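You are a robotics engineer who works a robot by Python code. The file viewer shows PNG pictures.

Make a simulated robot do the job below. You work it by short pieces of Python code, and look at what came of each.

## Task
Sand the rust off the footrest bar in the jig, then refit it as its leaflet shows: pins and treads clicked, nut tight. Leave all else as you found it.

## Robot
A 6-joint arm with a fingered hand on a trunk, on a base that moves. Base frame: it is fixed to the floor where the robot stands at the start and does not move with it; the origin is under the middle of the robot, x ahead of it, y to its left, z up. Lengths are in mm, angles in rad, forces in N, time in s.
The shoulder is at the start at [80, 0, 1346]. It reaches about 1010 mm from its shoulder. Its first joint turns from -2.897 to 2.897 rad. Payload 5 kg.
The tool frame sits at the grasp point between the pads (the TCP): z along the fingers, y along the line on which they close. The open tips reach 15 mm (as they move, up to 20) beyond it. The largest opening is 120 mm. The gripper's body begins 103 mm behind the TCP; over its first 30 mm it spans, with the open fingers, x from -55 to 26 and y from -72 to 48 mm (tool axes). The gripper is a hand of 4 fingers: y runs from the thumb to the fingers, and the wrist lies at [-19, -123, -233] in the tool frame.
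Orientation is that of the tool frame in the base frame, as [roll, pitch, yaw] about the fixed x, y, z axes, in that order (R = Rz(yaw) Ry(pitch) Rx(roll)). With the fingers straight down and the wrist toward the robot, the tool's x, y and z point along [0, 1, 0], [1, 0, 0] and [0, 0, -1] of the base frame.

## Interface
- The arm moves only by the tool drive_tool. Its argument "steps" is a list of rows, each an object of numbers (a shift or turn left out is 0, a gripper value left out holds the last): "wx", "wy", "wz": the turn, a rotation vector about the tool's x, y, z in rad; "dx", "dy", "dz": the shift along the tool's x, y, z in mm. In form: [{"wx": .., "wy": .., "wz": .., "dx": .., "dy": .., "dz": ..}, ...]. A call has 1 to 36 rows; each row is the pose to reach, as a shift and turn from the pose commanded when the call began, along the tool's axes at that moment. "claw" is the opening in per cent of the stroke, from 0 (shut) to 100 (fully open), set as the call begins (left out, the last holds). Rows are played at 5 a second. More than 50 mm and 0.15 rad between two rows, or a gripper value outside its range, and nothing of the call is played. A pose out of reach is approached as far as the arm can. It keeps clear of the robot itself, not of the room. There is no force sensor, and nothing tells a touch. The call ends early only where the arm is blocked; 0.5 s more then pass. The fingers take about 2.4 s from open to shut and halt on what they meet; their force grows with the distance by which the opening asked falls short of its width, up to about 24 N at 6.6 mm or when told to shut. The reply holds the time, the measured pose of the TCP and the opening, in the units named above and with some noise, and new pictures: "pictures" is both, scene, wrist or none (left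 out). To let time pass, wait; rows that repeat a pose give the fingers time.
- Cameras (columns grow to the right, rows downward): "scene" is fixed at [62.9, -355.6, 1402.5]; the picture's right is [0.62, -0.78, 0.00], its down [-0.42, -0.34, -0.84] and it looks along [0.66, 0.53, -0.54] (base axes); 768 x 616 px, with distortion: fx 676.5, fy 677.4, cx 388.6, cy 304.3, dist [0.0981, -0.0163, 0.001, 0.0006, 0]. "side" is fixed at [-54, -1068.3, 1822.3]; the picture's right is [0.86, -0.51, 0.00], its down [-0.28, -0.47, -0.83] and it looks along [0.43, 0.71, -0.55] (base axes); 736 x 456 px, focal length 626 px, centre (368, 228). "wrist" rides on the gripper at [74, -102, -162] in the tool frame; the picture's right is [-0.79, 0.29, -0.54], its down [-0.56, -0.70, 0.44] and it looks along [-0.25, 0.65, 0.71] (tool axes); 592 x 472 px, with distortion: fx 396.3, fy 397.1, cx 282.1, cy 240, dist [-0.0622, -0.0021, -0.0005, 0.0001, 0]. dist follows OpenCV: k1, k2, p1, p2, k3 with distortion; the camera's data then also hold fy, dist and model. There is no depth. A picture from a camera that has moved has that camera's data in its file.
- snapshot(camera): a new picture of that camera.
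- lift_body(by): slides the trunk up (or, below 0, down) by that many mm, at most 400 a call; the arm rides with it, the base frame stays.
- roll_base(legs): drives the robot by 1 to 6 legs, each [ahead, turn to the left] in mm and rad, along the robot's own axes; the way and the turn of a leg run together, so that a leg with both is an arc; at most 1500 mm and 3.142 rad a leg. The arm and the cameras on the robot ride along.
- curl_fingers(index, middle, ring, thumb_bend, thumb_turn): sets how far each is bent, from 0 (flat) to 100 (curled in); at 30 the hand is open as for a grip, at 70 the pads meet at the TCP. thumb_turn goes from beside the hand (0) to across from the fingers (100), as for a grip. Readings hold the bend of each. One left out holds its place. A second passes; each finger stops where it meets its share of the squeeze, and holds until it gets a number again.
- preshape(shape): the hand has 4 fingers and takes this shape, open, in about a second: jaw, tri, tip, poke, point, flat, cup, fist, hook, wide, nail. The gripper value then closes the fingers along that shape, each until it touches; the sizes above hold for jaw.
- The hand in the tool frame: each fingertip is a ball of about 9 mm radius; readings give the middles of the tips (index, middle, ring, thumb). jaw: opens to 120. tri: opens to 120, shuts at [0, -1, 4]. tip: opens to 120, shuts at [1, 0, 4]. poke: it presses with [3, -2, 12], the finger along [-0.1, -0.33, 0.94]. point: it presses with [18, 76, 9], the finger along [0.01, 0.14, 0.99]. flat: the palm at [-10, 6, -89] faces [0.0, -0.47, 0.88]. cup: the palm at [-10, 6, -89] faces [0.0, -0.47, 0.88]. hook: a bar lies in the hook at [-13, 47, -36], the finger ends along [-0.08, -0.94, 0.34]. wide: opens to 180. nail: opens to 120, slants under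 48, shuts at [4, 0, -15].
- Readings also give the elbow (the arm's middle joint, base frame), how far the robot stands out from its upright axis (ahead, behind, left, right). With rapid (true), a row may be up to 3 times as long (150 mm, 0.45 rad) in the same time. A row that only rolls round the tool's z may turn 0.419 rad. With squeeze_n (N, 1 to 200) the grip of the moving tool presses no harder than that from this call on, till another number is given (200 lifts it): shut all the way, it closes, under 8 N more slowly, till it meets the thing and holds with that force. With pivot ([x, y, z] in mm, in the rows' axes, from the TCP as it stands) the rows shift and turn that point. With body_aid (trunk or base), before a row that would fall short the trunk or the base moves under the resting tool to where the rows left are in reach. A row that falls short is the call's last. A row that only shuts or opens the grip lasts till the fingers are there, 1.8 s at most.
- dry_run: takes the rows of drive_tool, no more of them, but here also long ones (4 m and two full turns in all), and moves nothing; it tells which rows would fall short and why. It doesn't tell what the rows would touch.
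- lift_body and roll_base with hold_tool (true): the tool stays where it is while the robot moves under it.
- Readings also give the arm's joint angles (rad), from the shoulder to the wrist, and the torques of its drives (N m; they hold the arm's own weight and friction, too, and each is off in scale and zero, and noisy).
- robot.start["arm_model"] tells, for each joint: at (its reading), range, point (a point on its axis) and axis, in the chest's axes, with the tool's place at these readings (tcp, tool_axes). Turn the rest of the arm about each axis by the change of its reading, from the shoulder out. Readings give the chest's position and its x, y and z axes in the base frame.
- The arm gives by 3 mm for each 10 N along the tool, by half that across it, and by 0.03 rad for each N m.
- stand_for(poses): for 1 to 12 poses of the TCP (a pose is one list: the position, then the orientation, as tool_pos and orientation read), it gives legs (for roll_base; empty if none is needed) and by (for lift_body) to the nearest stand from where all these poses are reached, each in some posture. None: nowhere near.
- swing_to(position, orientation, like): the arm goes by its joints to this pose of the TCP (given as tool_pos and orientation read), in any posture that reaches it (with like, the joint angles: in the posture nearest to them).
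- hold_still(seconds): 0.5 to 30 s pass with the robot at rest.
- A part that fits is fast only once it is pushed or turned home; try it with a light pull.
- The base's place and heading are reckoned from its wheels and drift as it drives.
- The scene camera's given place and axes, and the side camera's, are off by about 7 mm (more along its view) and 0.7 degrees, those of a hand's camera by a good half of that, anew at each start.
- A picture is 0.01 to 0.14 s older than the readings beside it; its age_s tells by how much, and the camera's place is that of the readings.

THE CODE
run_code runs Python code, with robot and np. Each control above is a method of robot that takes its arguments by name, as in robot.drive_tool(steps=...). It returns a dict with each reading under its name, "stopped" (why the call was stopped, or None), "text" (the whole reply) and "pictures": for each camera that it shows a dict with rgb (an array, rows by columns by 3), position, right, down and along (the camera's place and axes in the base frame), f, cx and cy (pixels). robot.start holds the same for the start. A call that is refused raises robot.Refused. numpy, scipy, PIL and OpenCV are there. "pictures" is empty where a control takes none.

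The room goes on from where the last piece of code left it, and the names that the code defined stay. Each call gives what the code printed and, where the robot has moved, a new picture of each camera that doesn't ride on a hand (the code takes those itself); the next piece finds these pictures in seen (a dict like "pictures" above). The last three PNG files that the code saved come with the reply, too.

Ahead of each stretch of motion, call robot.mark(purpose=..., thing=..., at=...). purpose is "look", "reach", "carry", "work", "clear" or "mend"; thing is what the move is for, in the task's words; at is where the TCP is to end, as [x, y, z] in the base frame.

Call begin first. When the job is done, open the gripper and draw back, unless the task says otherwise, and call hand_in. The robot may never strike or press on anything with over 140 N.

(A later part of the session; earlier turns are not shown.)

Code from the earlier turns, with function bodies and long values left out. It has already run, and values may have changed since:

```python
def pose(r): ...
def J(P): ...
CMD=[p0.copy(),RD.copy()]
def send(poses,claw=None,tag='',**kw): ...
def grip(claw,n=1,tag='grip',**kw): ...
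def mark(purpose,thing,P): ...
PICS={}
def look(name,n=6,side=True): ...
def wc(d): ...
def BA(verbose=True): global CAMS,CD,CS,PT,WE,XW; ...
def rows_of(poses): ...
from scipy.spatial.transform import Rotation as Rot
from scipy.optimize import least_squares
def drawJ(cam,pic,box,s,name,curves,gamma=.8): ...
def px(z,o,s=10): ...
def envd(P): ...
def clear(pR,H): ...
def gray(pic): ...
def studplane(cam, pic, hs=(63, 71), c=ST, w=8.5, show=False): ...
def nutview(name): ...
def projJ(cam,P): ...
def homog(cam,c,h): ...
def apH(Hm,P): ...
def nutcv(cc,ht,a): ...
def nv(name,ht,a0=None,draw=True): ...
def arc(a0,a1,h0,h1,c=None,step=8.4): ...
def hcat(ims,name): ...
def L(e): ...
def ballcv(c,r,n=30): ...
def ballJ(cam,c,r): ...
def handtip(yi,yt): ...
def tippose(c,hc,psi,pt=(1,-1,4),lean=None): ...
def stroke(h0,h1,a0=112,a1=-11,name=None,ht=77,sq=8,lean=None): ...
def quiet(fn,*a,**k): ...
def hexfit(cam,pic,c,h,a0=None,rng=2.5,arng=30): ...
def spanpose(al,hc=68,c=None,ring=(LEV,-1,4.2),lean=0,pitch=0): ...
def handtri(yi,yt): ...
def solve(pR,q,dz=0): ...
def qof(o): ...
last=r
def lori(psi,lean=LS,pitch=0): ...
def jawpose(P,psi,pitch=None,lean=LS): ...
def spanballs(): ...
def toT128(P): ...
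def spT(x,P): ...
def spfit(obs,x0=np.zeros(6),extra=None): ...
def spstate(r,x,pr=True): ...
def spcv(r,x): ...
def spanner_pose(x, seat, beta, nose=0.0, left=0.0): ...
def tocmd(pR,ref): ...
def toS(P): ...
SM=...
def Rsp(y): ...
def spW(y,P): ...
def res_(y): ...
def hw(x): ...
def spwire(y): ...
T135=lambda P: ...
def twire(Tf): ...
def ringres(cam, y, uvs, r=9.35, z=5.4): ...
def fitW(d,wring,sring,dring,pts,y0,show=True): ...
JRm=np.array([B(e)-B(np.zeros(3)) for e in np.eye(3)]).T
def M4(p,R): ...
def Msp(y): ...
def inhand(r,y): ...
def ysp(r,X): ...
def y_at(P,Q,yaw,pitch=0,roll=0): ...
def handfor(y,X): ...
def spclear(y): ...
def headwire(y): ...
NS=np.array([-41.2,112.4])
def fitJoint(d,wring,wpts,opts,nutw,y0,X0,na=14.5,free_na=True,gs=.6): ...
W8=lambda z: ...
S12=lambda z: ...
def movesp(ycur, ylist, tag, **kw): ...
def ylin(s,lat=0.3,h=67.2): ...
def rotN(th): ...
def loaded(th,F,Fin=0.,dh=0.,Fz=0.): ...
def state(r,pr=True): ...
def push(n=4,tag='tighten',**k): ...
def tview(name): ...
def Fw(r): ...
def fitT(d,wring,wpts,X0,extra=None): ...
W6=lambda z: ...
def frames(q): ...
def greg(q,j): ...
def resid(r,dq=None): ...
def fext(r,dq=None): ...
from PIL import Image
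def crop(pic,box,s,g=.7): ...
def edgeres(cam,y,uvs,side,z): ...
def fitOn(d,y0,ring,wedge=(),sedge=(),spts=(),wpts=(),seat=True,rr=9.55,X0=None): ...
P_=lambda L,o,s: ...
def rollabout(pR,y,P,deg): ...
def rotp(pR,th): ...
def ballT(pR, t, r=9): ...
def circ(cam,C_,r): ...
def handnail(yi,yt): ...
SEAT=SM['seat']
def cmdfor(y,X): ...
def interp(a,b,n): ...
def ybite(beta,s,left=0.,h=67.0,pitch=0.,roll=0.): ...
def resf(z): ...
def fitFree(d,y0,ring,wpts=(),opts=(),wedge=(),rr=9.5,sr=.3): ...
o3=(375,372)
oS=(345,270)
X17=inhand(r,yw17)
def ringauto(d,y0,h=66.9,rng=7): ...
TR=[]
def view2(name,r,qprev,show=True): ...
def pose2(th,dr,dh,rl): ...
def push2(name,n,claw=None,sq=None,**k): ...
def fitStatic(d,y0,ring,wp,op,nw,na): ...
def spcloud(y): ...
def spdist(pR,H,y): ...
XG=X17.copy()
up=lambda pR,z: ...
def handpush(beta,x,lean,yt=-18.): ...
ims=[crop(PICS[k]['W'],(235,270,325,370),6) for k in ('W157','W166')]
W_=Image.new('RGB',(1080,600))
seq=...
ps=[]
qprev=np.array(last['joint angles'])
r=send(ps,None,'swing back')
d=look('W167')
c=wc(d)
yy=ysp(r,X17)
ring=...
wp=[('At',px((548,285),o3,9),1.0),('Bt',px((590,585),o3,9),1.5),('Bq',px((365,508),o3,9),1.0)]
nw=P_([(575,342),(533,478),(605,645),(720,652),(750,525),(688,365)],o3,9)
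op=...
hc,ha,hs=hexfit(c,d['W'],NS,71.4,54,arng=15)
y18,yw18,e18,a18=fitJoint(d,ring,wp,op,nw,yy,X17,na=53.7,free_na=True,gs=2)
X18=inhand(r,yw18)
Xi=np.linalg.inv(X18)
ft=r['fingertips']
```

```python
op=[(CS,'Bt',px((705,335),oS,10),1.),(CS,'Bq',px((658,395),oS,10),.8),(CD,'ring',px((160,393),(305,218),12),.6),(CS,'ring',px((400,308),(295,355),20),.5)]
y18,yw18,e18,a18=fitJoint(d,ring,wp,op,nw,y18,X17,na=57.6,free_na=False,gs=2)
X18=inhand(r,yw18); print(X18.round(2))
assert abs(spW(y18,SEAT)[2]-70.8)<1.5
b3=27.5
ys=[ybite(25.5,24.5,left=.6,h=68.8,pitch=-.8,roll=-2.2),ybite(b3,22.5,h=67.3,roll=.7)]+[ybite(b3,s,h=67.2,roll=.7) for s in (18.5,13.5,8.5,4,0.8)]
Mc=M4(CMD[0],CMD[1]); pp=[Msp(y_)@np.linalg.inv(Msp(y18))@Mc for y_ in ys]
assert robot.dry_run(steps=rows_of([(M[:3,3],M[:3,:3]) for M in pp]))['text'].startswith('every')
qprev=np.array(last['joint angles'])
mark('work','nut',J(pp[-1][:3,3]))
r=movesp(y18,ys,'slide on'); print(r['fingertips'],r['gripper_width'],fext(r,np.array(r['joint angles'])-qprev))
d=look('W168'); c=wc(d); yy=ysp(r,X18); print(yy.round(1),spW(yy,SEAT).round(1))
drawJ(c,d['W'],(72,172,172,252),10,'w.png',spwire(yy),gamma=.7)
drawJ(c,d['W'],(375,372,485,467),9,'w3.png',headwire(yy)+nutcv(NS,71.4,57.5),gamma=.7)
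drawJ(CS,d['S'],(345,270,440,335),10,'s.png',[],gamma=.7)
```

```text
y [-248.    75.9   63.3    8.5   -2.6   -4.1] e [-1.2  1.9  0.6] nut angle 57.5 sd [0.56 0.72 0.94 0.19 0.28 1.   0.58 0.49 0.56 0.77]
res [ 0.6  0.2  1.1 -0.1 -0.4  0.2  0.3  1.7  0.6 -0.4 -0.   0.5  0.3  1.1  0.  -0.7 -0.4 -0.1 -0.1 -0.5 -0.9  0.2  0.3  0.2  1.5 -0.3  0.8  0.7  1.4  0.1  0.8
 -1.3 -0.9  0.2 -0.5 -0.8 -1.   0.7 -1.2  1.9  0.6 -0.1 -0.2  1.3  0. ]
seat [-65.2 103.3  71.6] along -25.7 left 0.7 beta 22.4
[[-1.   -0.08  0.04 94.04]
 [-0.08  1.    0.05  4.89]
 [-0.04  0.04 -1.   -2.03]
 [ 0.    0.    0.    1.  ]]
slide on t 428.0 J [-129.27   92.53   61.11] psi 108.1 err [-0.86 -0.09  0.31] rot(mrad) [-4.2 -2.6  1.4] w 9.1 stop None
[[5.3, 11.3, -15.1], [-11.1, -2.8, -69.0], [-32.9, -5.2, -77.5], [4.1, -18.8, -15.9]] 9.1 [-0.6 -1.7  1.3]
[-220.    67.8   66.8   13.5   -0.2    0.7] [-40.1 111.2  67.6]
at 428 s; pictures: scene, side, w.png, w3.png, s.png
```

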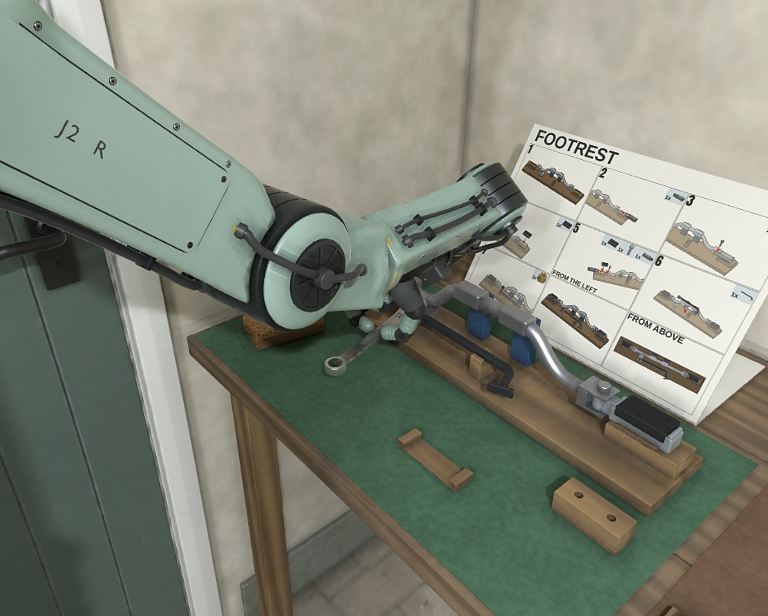

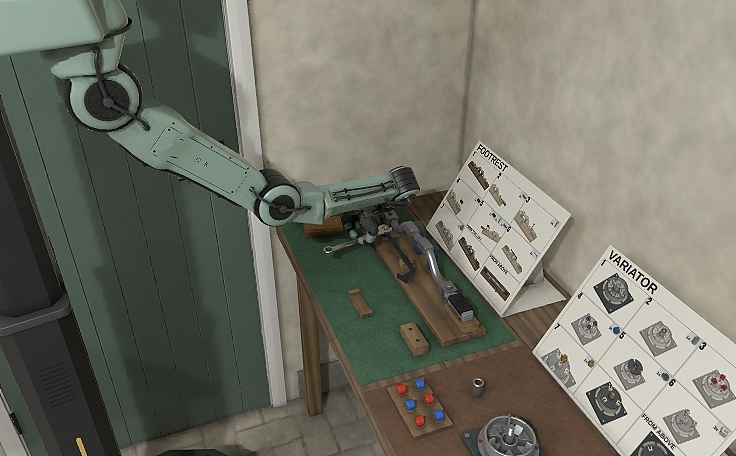

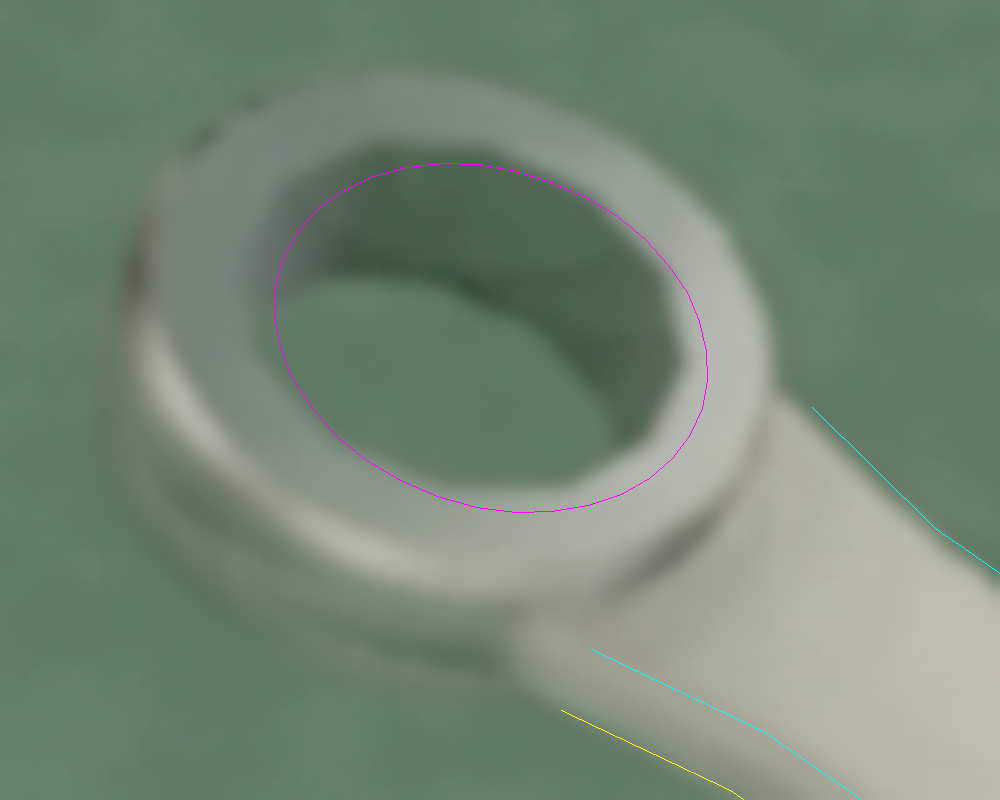

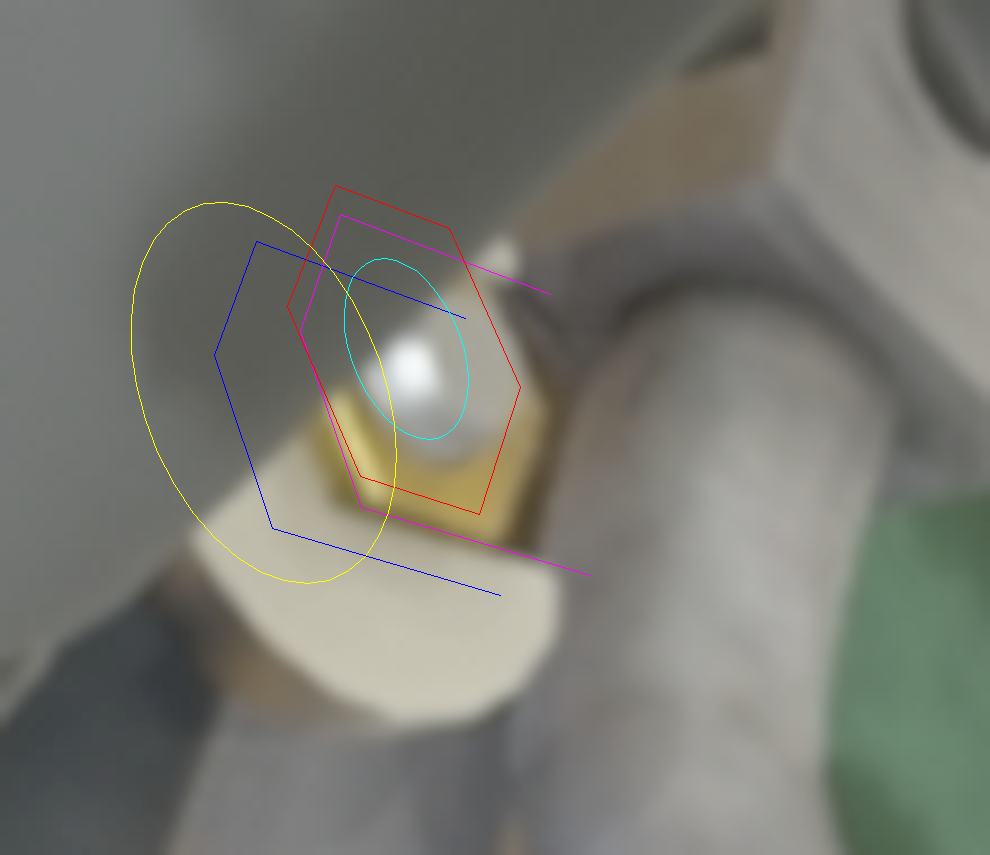

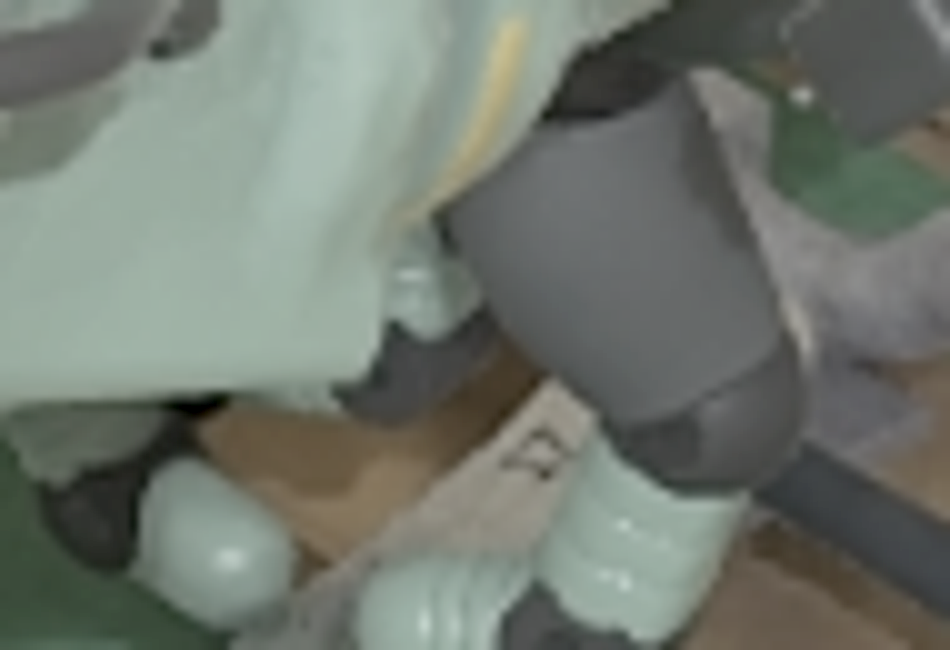

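```python
M3=M4(CMD[0],CMD[1]); y3=ybite(27.5,0,h=66.5); S3=Msp(y3); S3c=S3.copy(); S3c[:3,3]+=JRm@np.array([1.2,0.,0.])
C3=dict(th=0.,out=0.,lean=0.,push=0.,dh=0.)
def pose3(th,out,lean,push,dh):
    L=np.eye(4); L[:3,:3]=Rot.from_euler('x',lean,degrees=True).as_matrix(); pv=np.array([0,-8.3,1.3]); L[:3,3]=pv-L[:3,:3]@pv+np.array([-out,push,dh])
    M=rotN(th)@S3c@L@np.linalg.inv(S3c)@M3; return M[:3,3],M[:3,:3]
def view3(name,r,qprev):
    d=look(name); c=wc(d); f=fext(r,np.array(r['joint angles'])-qprev); p,R=pose(r); ft=r['fingertips']
    t=J(p+R@np.array(ft[3])); a=t[:2]-NS; L=np.sqrt(a@a-15**2); be=np.degrees(np.arctan2(-a[1],-a[0]))-np.degrees(np.arctan2(15,L))+13.9
    print('beta by thumb %.1f | F'%be,f,'lever %.0f torque %.2f | thumb h %.1f'%(L,f[0]*L/1000,t[2]),'| tips',ft[0],ft[3],r['gripper_width'])
    TR.append((name,be,f[0],L))
    drawJ(c,d['W'],(50,150,592,472),1.9,'w.png',[],gamma=.8)
    drawJ(CS,d['S'],(280,270,440,390),6,'s.png',[],gamma=.7)
    drawJ(CD,d['D'],(300,205,400,265),10,'d.png',[],gamma=.8)
    return d
def push3(name,n,claw=None,sq=None,**k):
    a=dict(C3); b=dict(C3); b.update(k)
    ps=[pose3(*[a[x]+(b[x]-a[x])*t for x in ('th','out','lean','push','dh')]) for t in np.arange(1,n+1)/n]
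    t_=robot.dry_run(steps=rows_of(ps))['text'].split('\n')[0]; assert t_.startswith('every'),t_
    cl=min(clear(p_,handnail(16,-19)) for p_ in ps); print('clear',cl); assert cl[0]>5
    mark('work','nut',J(ps[-1][0])); qprev=np.array(last['joint angles'])
    r=send(ps,claw,'tighten',**({} if sq is None else dict(squeeze_n=sq))); C3.update(b); return view3(name,r,qprev)
print((JRm.T@CMD[1][:,1]).round(2))
for a in ((5.3,0,25,4,0),(5.3,67,25,3,0),(30,67,25,9,0),(60,67,25,10,0),(75,67,25,10,0),(90,67,25,10,0)):
    pR=pose3(*a); print(a,J(pR[0]).round(0),(JRm.T@pR[1][:,1]).round(2),robot.dry_run(steps=rows_of([pR]))['text'].split('\n')[0][:50],solve(pR,last['joint angles'],0)[0])
d=push3('W169',3,th=5.3,push=5,lean=8,out=1.0,dh=-.5)
```

```text
[-0.31  0.95  0.05]
(5.3, 0, 25, 4, 0) [-131.  107.   66.] [-0.21  0.86  0.47] every row is in reach [ 0.11  0.8   0.    0.34  1.1  -1.54 -2.03]
(5.3, 67, 25, 3, 0) [-197.   96.   66.] [-0.21  0.86  0.47] every row is in reach [ 0.12  0.45  0.    0.98  1.11 -1.68 -1.77]
(30, 67, 25, 9, 0) [-188.  168.   66.] [0.17 0.87 0.47] every row is in reach [-0.02  0.23  0.    1.32  1.11 -1.21 -1.42]
(60, 67, 25, 10, 0) [-139.  235.   66.] [0.58 0.66 0.47] every row is in reach [-0.28  0.17  0.    1.4   0.7  -0.58 -0.79]
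(75, 67, 25, 10, 0) [-104.  256.   66.] [0.73 0.49 0.47] every row is in reach [-0.41  0.24  0.    1.31  0.04 -0.41 -0.04]
(90, 67, 25, 10, 0) [-65. 268.  66.] [0.84 0.28 0.47] every row is in reach [-0.49  0.36  0.    1.13 -0.7  -0.48  0.79]
clear (56.8, 'plate', 'rPIP')
tighten t 429.2 J [-130.55  103.07   61.71] psi 102.6 err [ 1.16 -3.37 -0.06] rot(mrad) [-9.1  0.3  4.7] w 6.5 stop None
beta by thumb 25.3 | F [ 8.3 -0.7  2.5] lever 92 torque 0.77 | thumb h 72.8 | tips [7.1, 5.6, -17.9] [3.8, -20.7, -15.5] 6.5
at 431 s; pictures: scene, side, w.png, s.png, d.png
```

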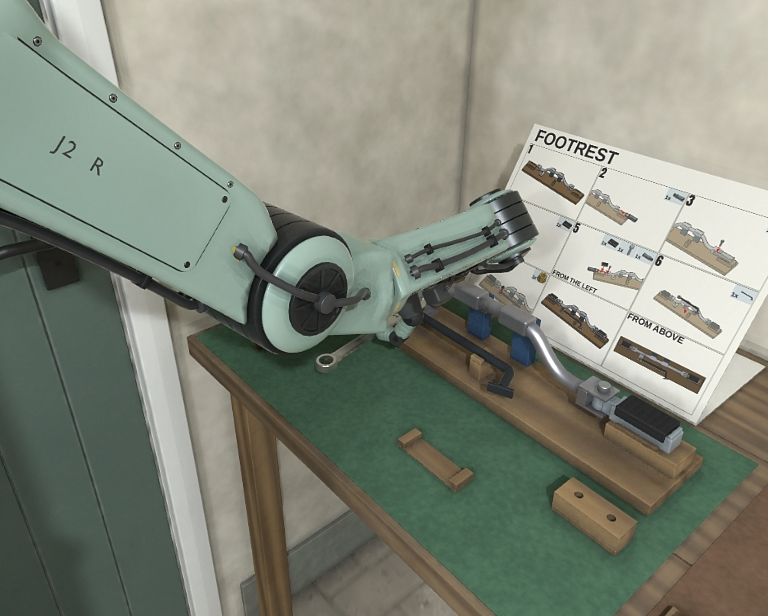

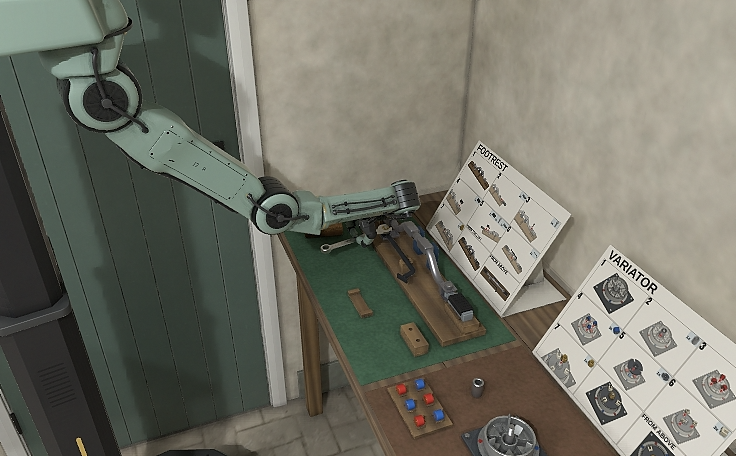

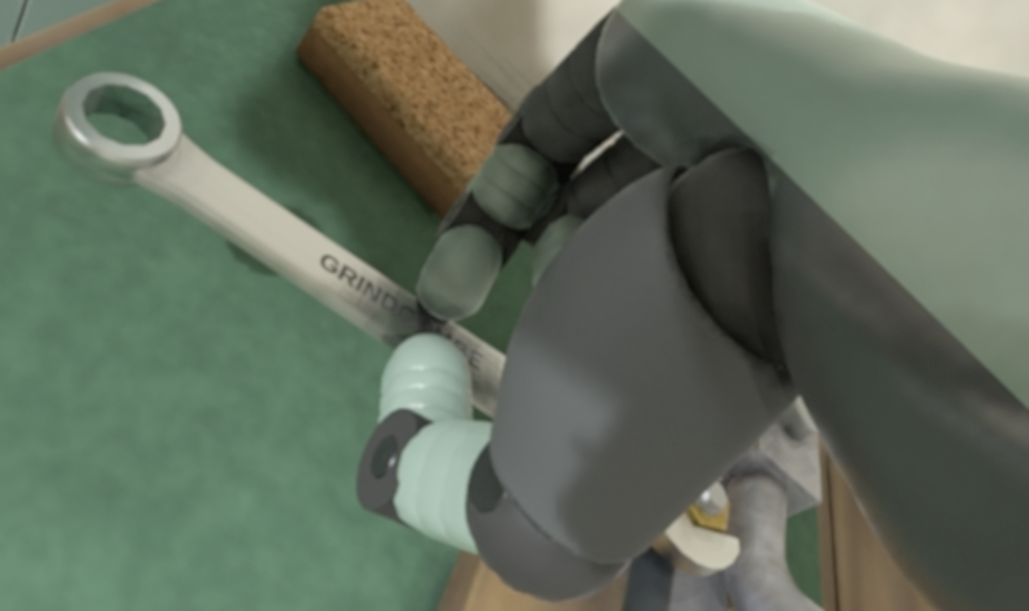

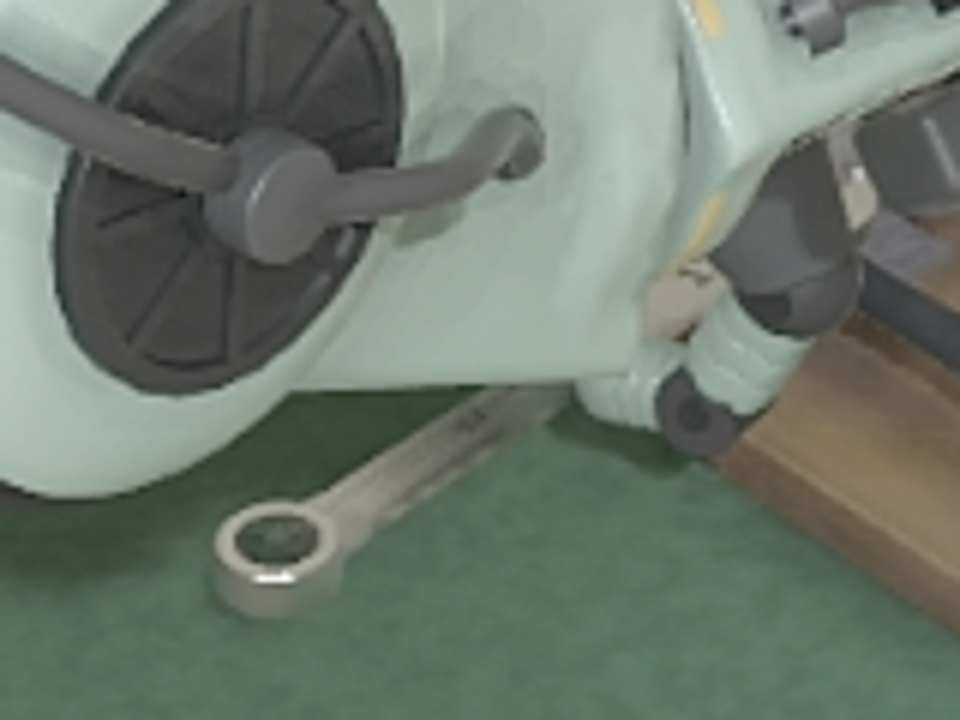

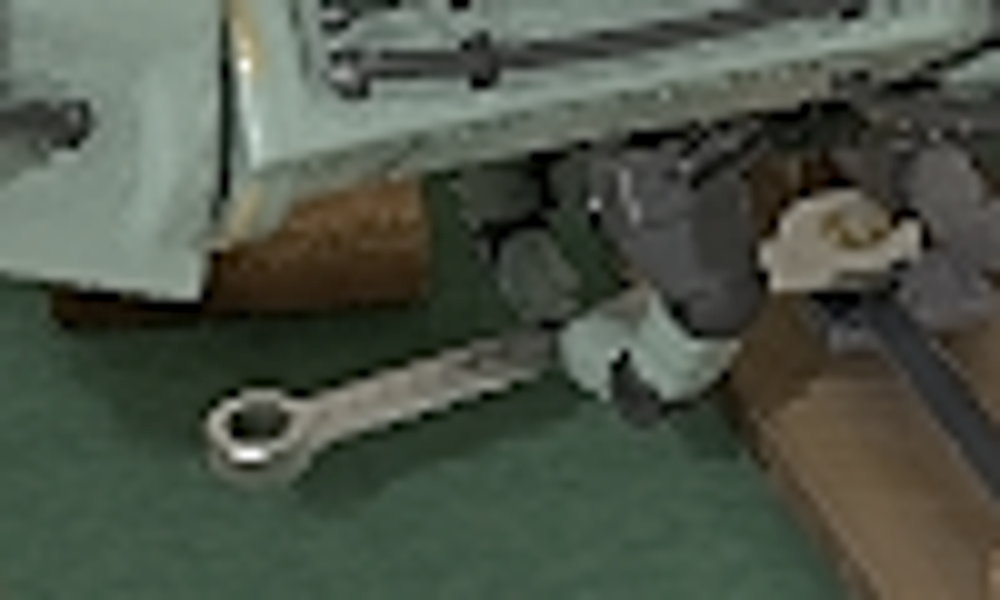

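```python
def ringtri(sp,dp,d=None,wp=None,h=66.5,b0=20):
    def res_(x):
        y=ybite(x[0],x[2],h=h,pitch=x[1]); P=np.array([spW(y,SM['ring'])]); o=[]
        if sp is not None: o+=list((projJ(CS,P)[0]-sp)/.4)
        if dp is not None: o+=list((projJ(CD,P)[0]-dp)/.5)
        if wp is not None: o+=list((projJ(wc(d),P)[0]-wp)/2.5)
        return o+[x[2]/1.5]
    s_=least_squares(res_,[b0,0,0]); print('beta %.1f pitch %.1f out %.1f'%tuple(s_.x),'res',np.round(s_.fun,1)); return s_.x
x=ringtri(px((275,537),(280,270),6),px((255,420),(300,205),10),d,px((124,114),(50,150),1.9))
crop(d['W'],(225,270,335,380),8).save('g.png')
```

```text
beta 22.0 pitch -1.1 out 0.4 res [ 0.   0.3  0.7  0.2  0.5 -0.7  0.3]
at 431 s; pictures: g.png
```

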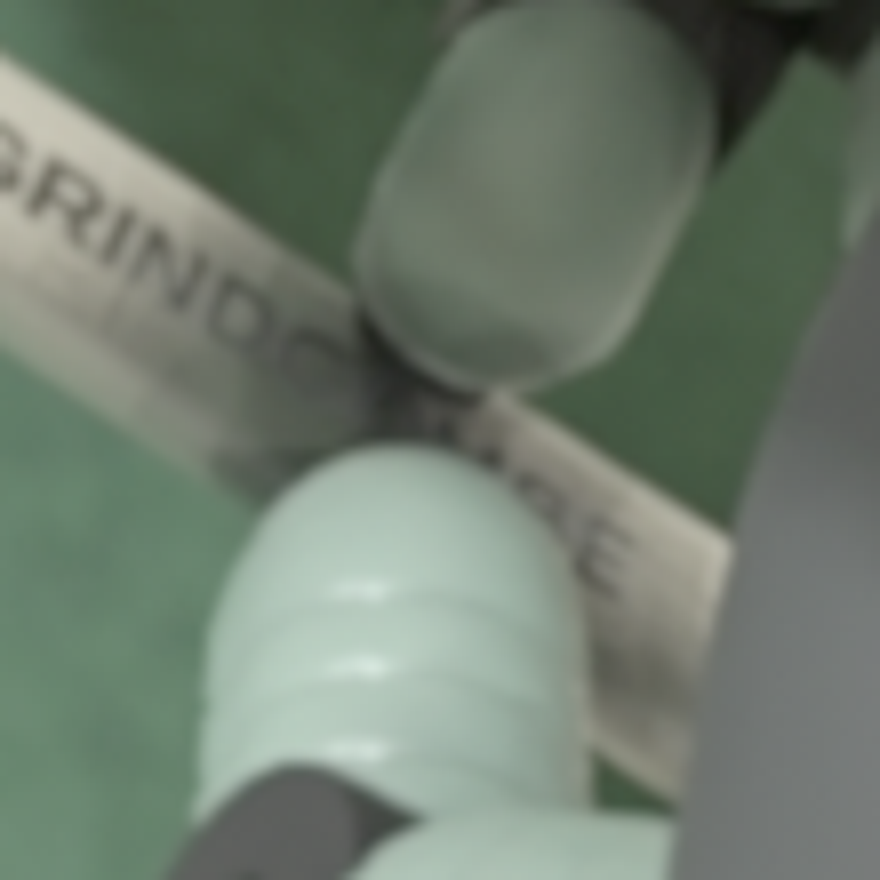

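```python
seq=[(5.5,1,14,4.6,-.5),(5.5,3,20,4.2,-.5),(5.5,11,24,3.8,-.5),(5.5,24,25,3.5,-.4),(5.5,38,25,3.3,-.3),(5.5,51,25,3.2,-.2),(5.5,61,25,3.2,-.1),(5.5,66,25,3.3,0)]
ps=[pose3(*a) for a in seq]
assert robot.dry_run(steps=rows_of(ps))['text'].startswith('every')
mark('work','nut',J(ps[-1][0])); qprev=np.array(last['joint angles'])
r=send(ps,10,'slide out',squeeze_n=200); C3.update(dict(zip(('th','out','lean','push','dh'),seq[-1])))
d=view3('W170',r,qprev)
crop(d['W'],(175,235,345,385),6).save('g.png')
```

```text
slide out t 435.4 J [-194.45   94.68   66.61] psi 103.2 err [ 1.55 -2.36  0.88] rot(mrad) [-4.4  2.6  0.4] w 13.2 stop None
beta by thumb 23.3 | F [5.  2.7 3.9] lever 156 torque 0.78 | thumb h 74.2 | tips [5.3, 16.1, -15.4] [3.2, -16.1, -17.3] 13.2
at 435 s; pictures: scene, side, s.png, d.png, g.png
```

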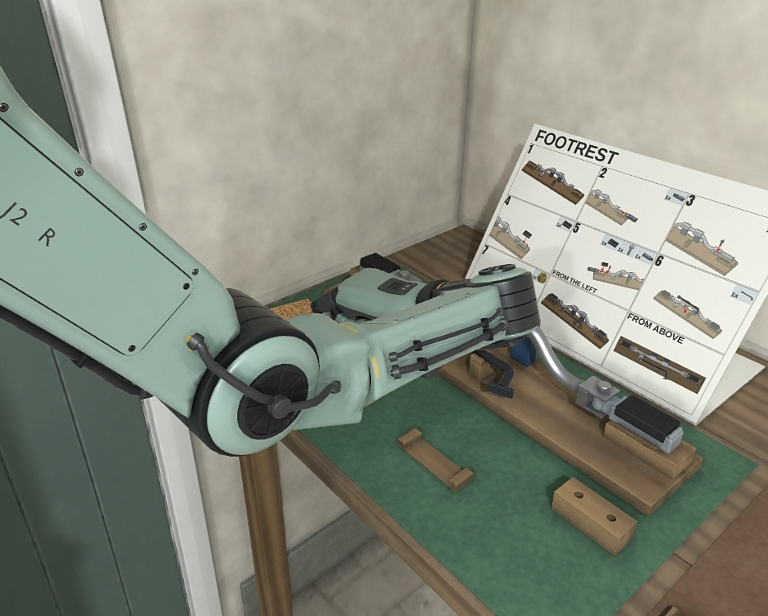

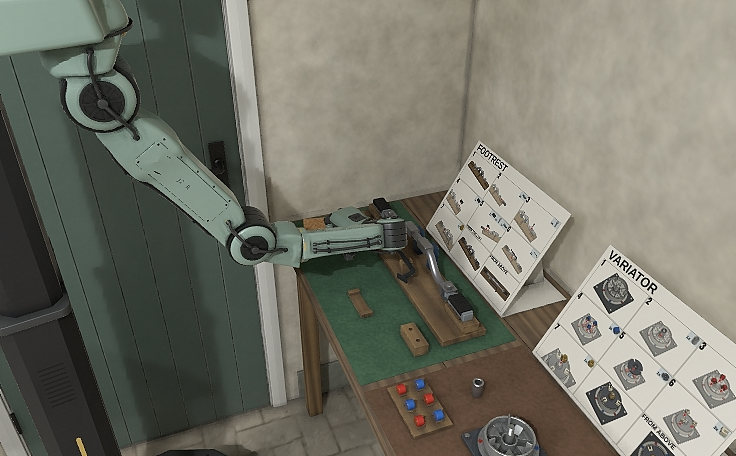

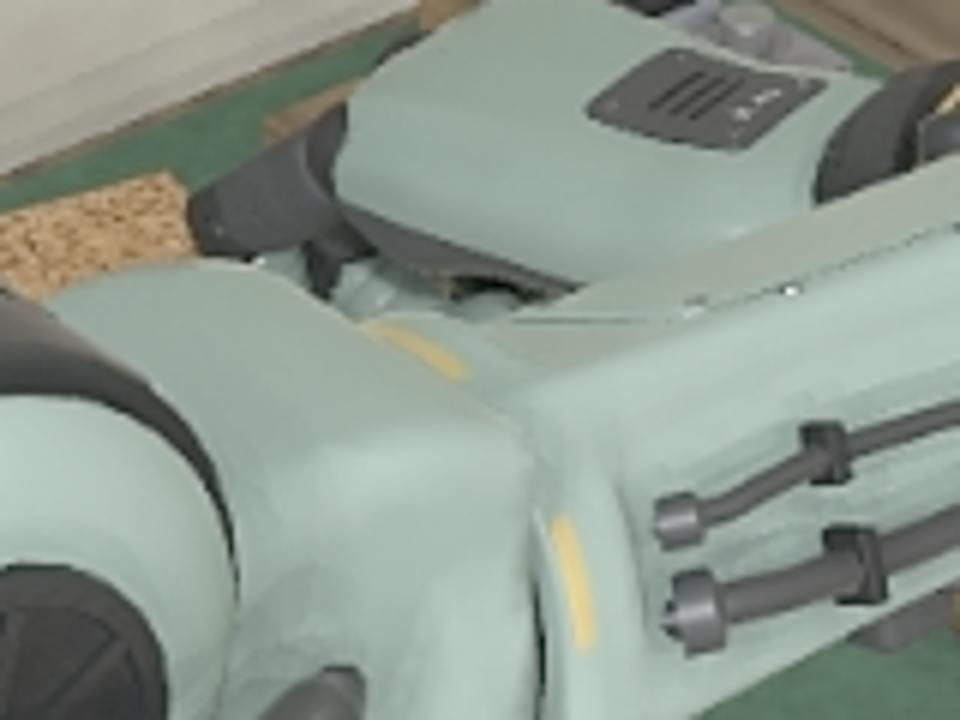

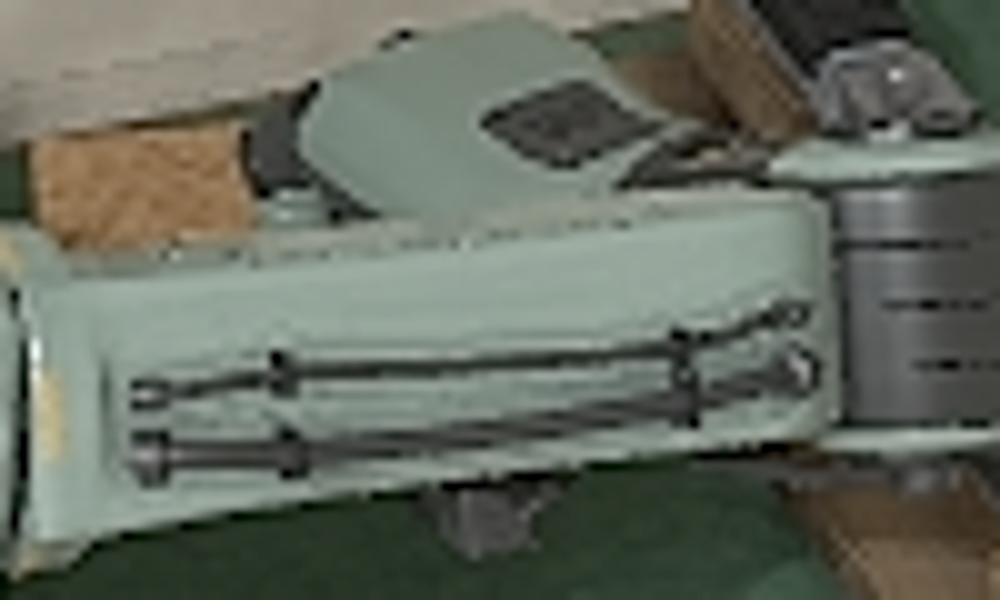

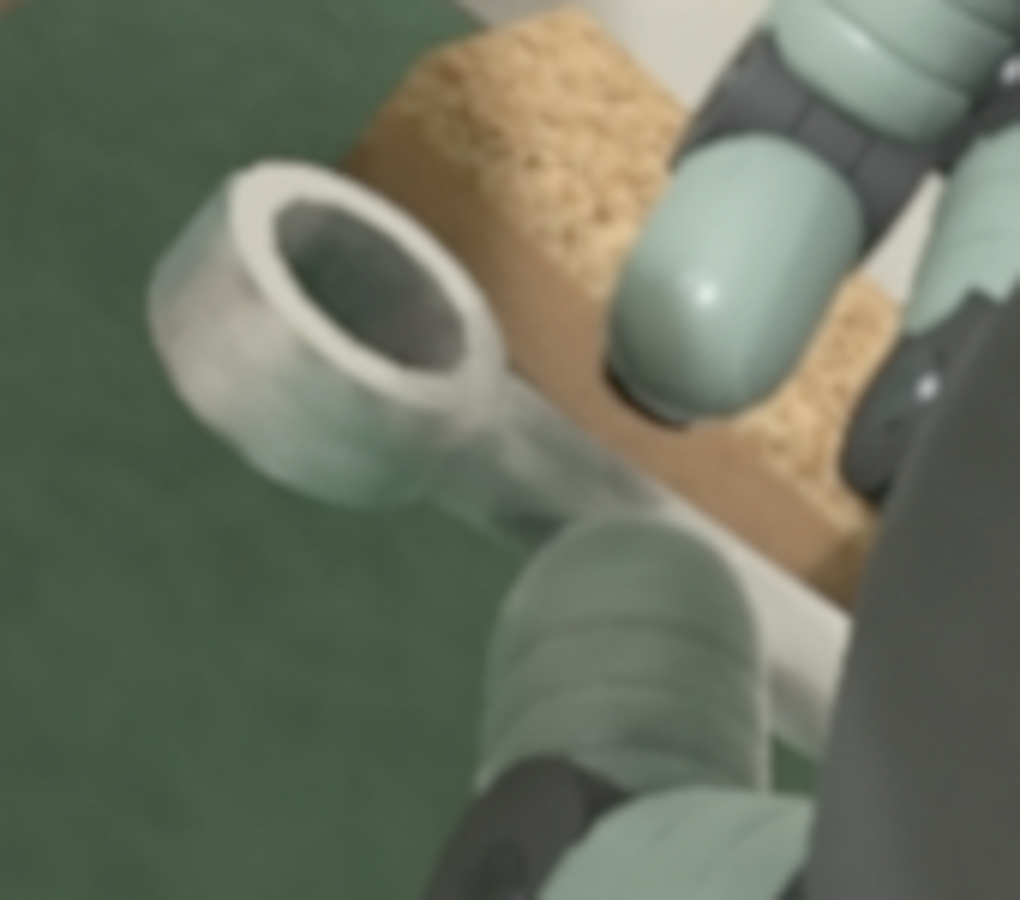

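```python
c=wc(d)
ring=P_([(273,215),(300,198),(345,207),(400,243),(447,295),(468,345),(455,370),(415,368),(360,338),(305,285),(277,242)],(175,235),6)
def fitSeat(d,ring,y0,h=66.5):
    c=wc(d)
    def res_(z):
        y=z[:6]; yw=y.copy(); yw[:3]-=z[6:9]
        st=spW(y,SEAT)
        return list(ringres(c,yw,ring,r=9.4)/.3)+list((st[:2]-NS)/.8)+[(st[2]-h)/1.5]+list(z[6:9]/1.)+[y[5]/5]
    s_=least_squares(res_,np.r_[y0,0,0,0]); z=s_.x; yw=z[:6].copy(); yw[:3]-=z[6:9]; Xi=np.linalg.inv(inhand(d['r'],yw)); ft=d['r']['fingertips']
    print('y',z.round(1),'beta %.1f'%(z[3]+13.9),'sd',np.sqrt(np.diag(np.linalg.inv(s_.jac.T@s_.jac))).round(1)[:6],'thumb in spanner',(Xi@np.r_[ft[3],1])[:3].round(1),'index',(Xi@np.r_[ft[0],1])[:3].round(1)); return z[:6],yw
y_,yw_=fitSeat(d,ring,ybite(22,0,h=66.5))
drawJ(c,d['W'],(150,150,592,472),2.3,'w.png',spwire(yw_)+nutcv(NS,71.4,57.5),gamma=.8)
```

```text
y [-224.    81.8   72.9    9.4    2.1   -3.2    0.7    0.1    0.2] beta 23.3 sd [0.7 2.6 1.5 0.9 0.5 0.6] thumb in spanner [ 30.2 -14.8   1.9] index [25.7 13.5 16.9]
at 435 s; pictures: w.png
```

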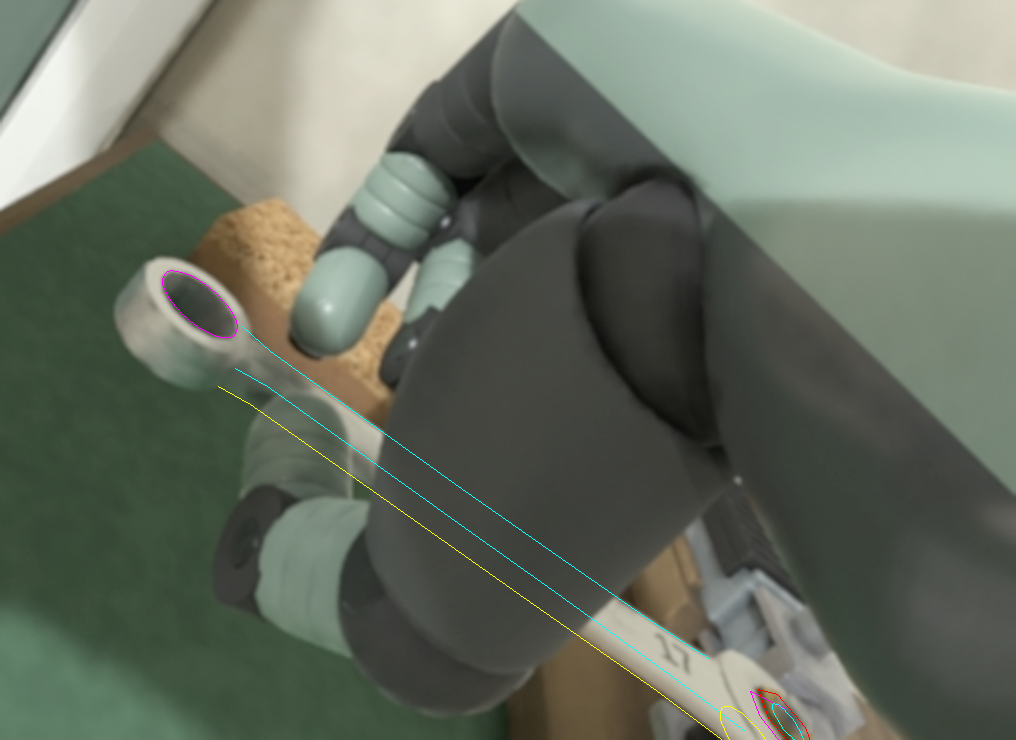

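```python
def step3(n=3,**k):
    a=dict(C3); b=dict(C3); b.update(k)
    ps=[pose3(*[a[x]+(b[x]-a[x])*t for x in ('th','out','lean','push','dh')]) for t in np.arange(1,n+1)/n]
    assert robot.dry_run(steps=rows_of(ps))['text'].startswith('every'); assert min(clear(p_,handnail(16,-19)) for p_ in ps)[0]>5
    mark('work','nut',J(ps[-1][0])); qprev=np.array(last['joint angles'])
    r=send(ps,None,'tighten'); C3.update(b)
    f=fext(r,np.array(r['joint angles'])-qprev); p,R=pose(r); ft=r['fingertips']
    t=J(p+R@np.array(ft[3])); a=t[:2]-NS; L=np.sqrt(a@a-15**2); be=np.degrees(np.arctan2(-a[1],-a[0]))-np.degrees(np.arctan2(15,L))+13.9-1.3
    lag=be-(27.5-b['th'])
    print('  beta %.1f lag %.1f turned %.0f | F'%(be,lag,77+22-be),f,'torque %.2f | thumb h %.1f'%(f[0]*L/1000,t[2]),ft[3]); TR.append(('s',be,f[0],L))
    return r,be,lag,f,qprev
for th,pu in ((13.5,6.5),(23,7.3)):
    r,be,lag,f,qprev=step3(th=th,push=pu,dh=-2.5,out=65)
    if lag>2.2 or f[0]<8 or r['stopped']: break
d=view3('W171',r,qprev); crop(d['W'],(175,235,345,385),6).save('g.png'); drawJ(wc(d),d['W'],(150,150,592,472),2.3,'w.png',[],gamma=.8)
```

```text
tighten t 436.5 J [-195.95  114.91   63.01] psi 95.0 err [-0.31 -7.02 -0.22] rot(mrad) [-9.4  2.3  3.2] w 14.0 stop None
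  beta 14.8 lag 0.8 turned 84 | F [12.1  0.2  3. ] torque 1.90 | thumb h 70.1 [3.6, -17.1, -17.3]
tighten t 437.5 J [-193.5   141.8    64.41] psi 85.6 err [-1.69 -6.28  1.18] rot(mrad) [-2.4  8.5  2.1] w 13.9 stop None
  beta 4.4 lag -0.1 turned 95 | F [12.8 -1.   4. ] torque 1.98 | thumb h 70.3 [1.7, -16.9, -15.7]
beta by thumb 5.7 | F [12.8 -1.   4. ] lever 155 torque 1.98 | thumb h 70.3 | tips [5.3, 16.1, -15.4] [1.7, -16.9, -15.7] 13.9
at 438 s; pictures: scene, side, d.png, g.png, w.png
```

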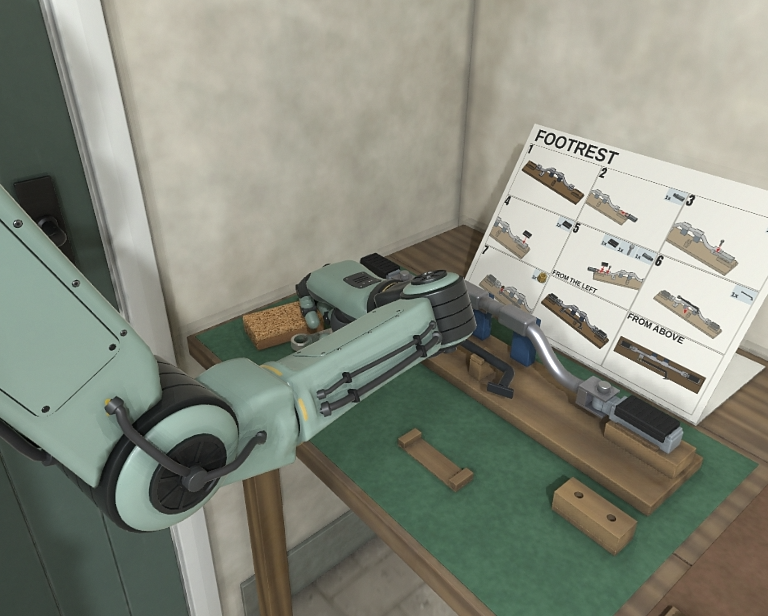

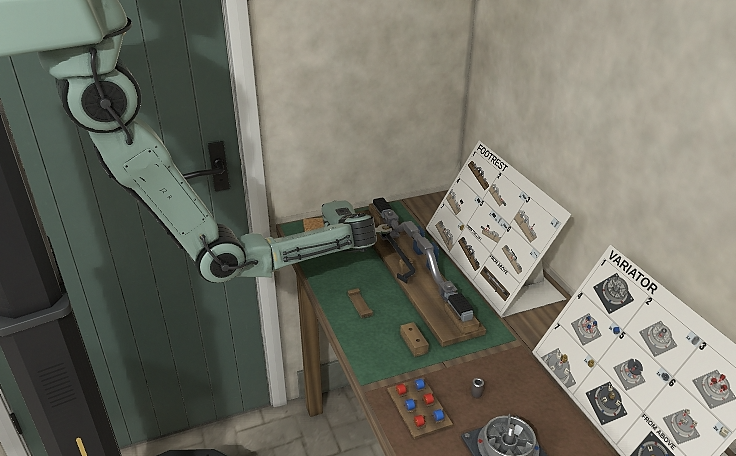

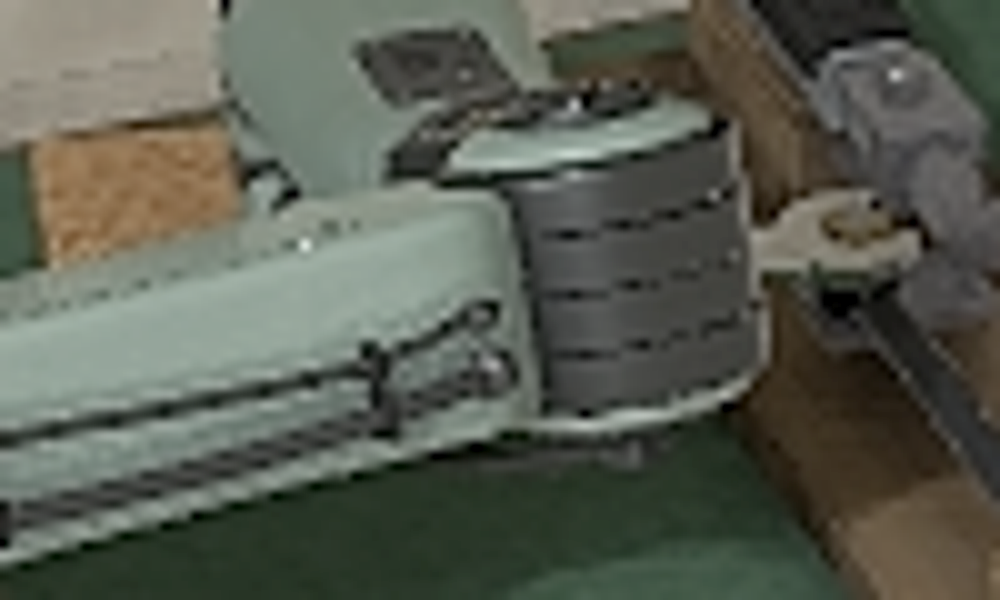

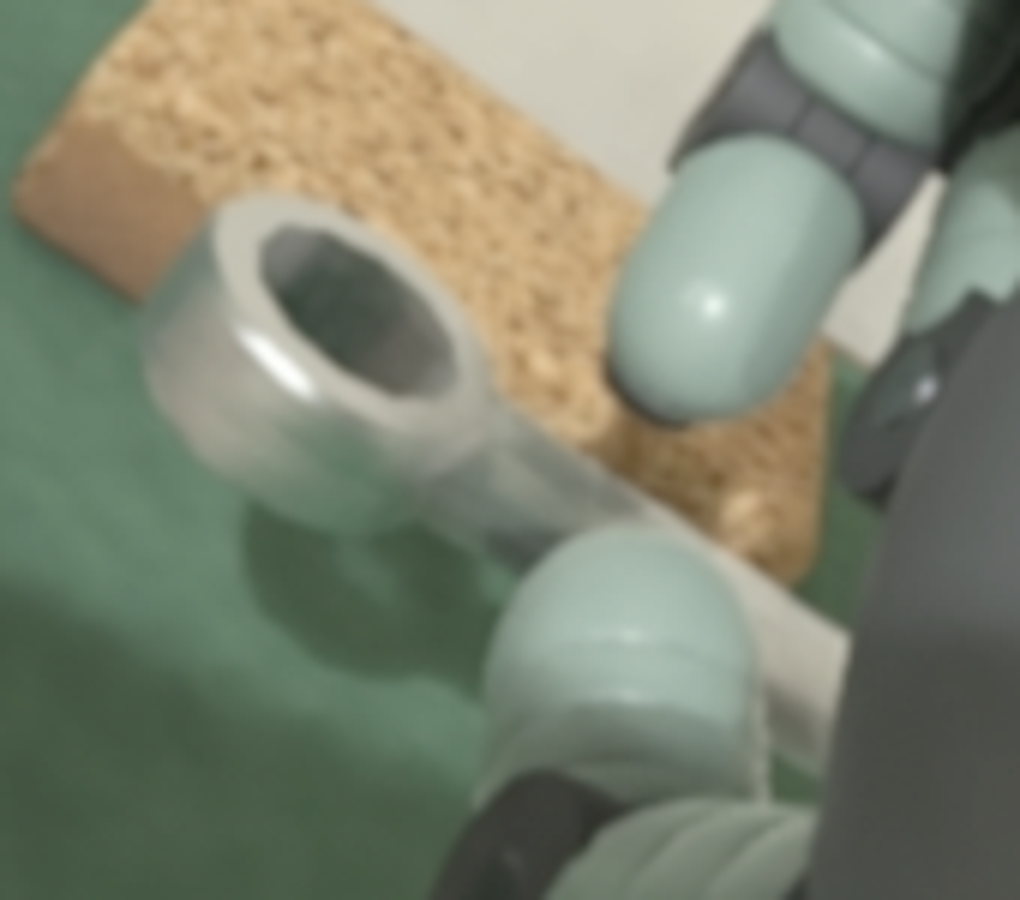

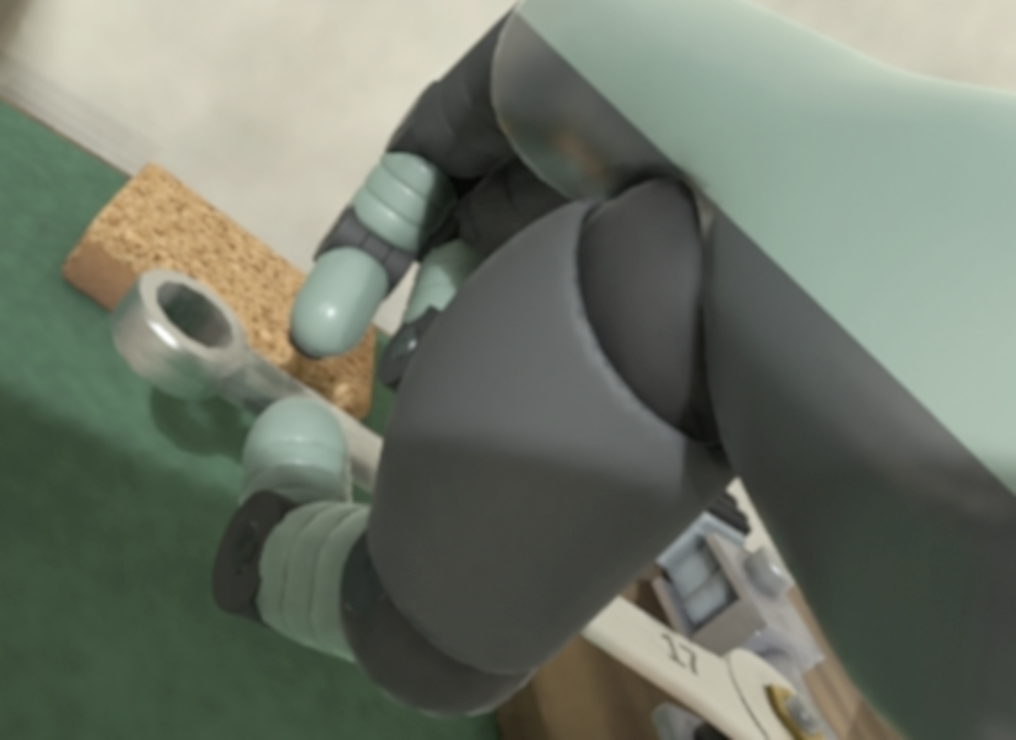

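```python
for th,pu in ((33,7.6),(43,8.2),(53,8.8)):
    r,be,lag,f,qprev=step3(th=th,push=pu,dh=-3.2,out=65.3)
    if lag>2.2 or f[0]<8 or r['stopped']: break
d=view3('W172',r,qprev); crop(d['W'],(175,235,345,385),6).save('g.png'); drawJ(wc(d),d['W'],(150,150,592,472),2.3,'w.png',[],gamma=.8)
```

```text
tighten t 438.5 J [-185.93  167.12   63.01] psi 75.9 err [-2.41 -6.96  0.48] rot(mrad) [-3.4  2.6 -1.6] w 13.0 stop None
  beta -5.2 lag 0.3 turned 104 | F [16.3  0.2  2.8] torque 2.54 | thumb h 69.4 [2.9, -16.9, -16.3]
tighten t 439.6 J [-175.01  190.67   63.21] psi 65.5 err [-4.66 -7.7   0.68] rot(mrad) [-1.3 11.2  3.5] w 13.9 stop None
  beta -14.9 lag 0.6 turned 114 | F [17.3  0.3  3.9] torque 2.70 | thumb h 70.1 [2.4, -16.7, -16.7]
tighten t 440.7 J [-159.25  212.61   62.51] psi 55.4 err [-6.17 -7.35 -0.02] rot(mrad) [3.6 6.9 5.1] w 14.3 stop None
  beta -24.7 lag 0.8 turned 124 | F [19.7  0.8  2. ] torque 3.05 | thumb h 69.6 [1.7, -17.2, -17.0]
beta by thumb -23.4 | F [19.7  0.8  2. ] lever 155 torque 3.05 | thumb h 69.6 | tips [5.3, 16.1, -15.4] [1.7, -17.2, -17.0] 14.3
at 441 s; pictures: scene, side, d.png, g.png, w.png
```

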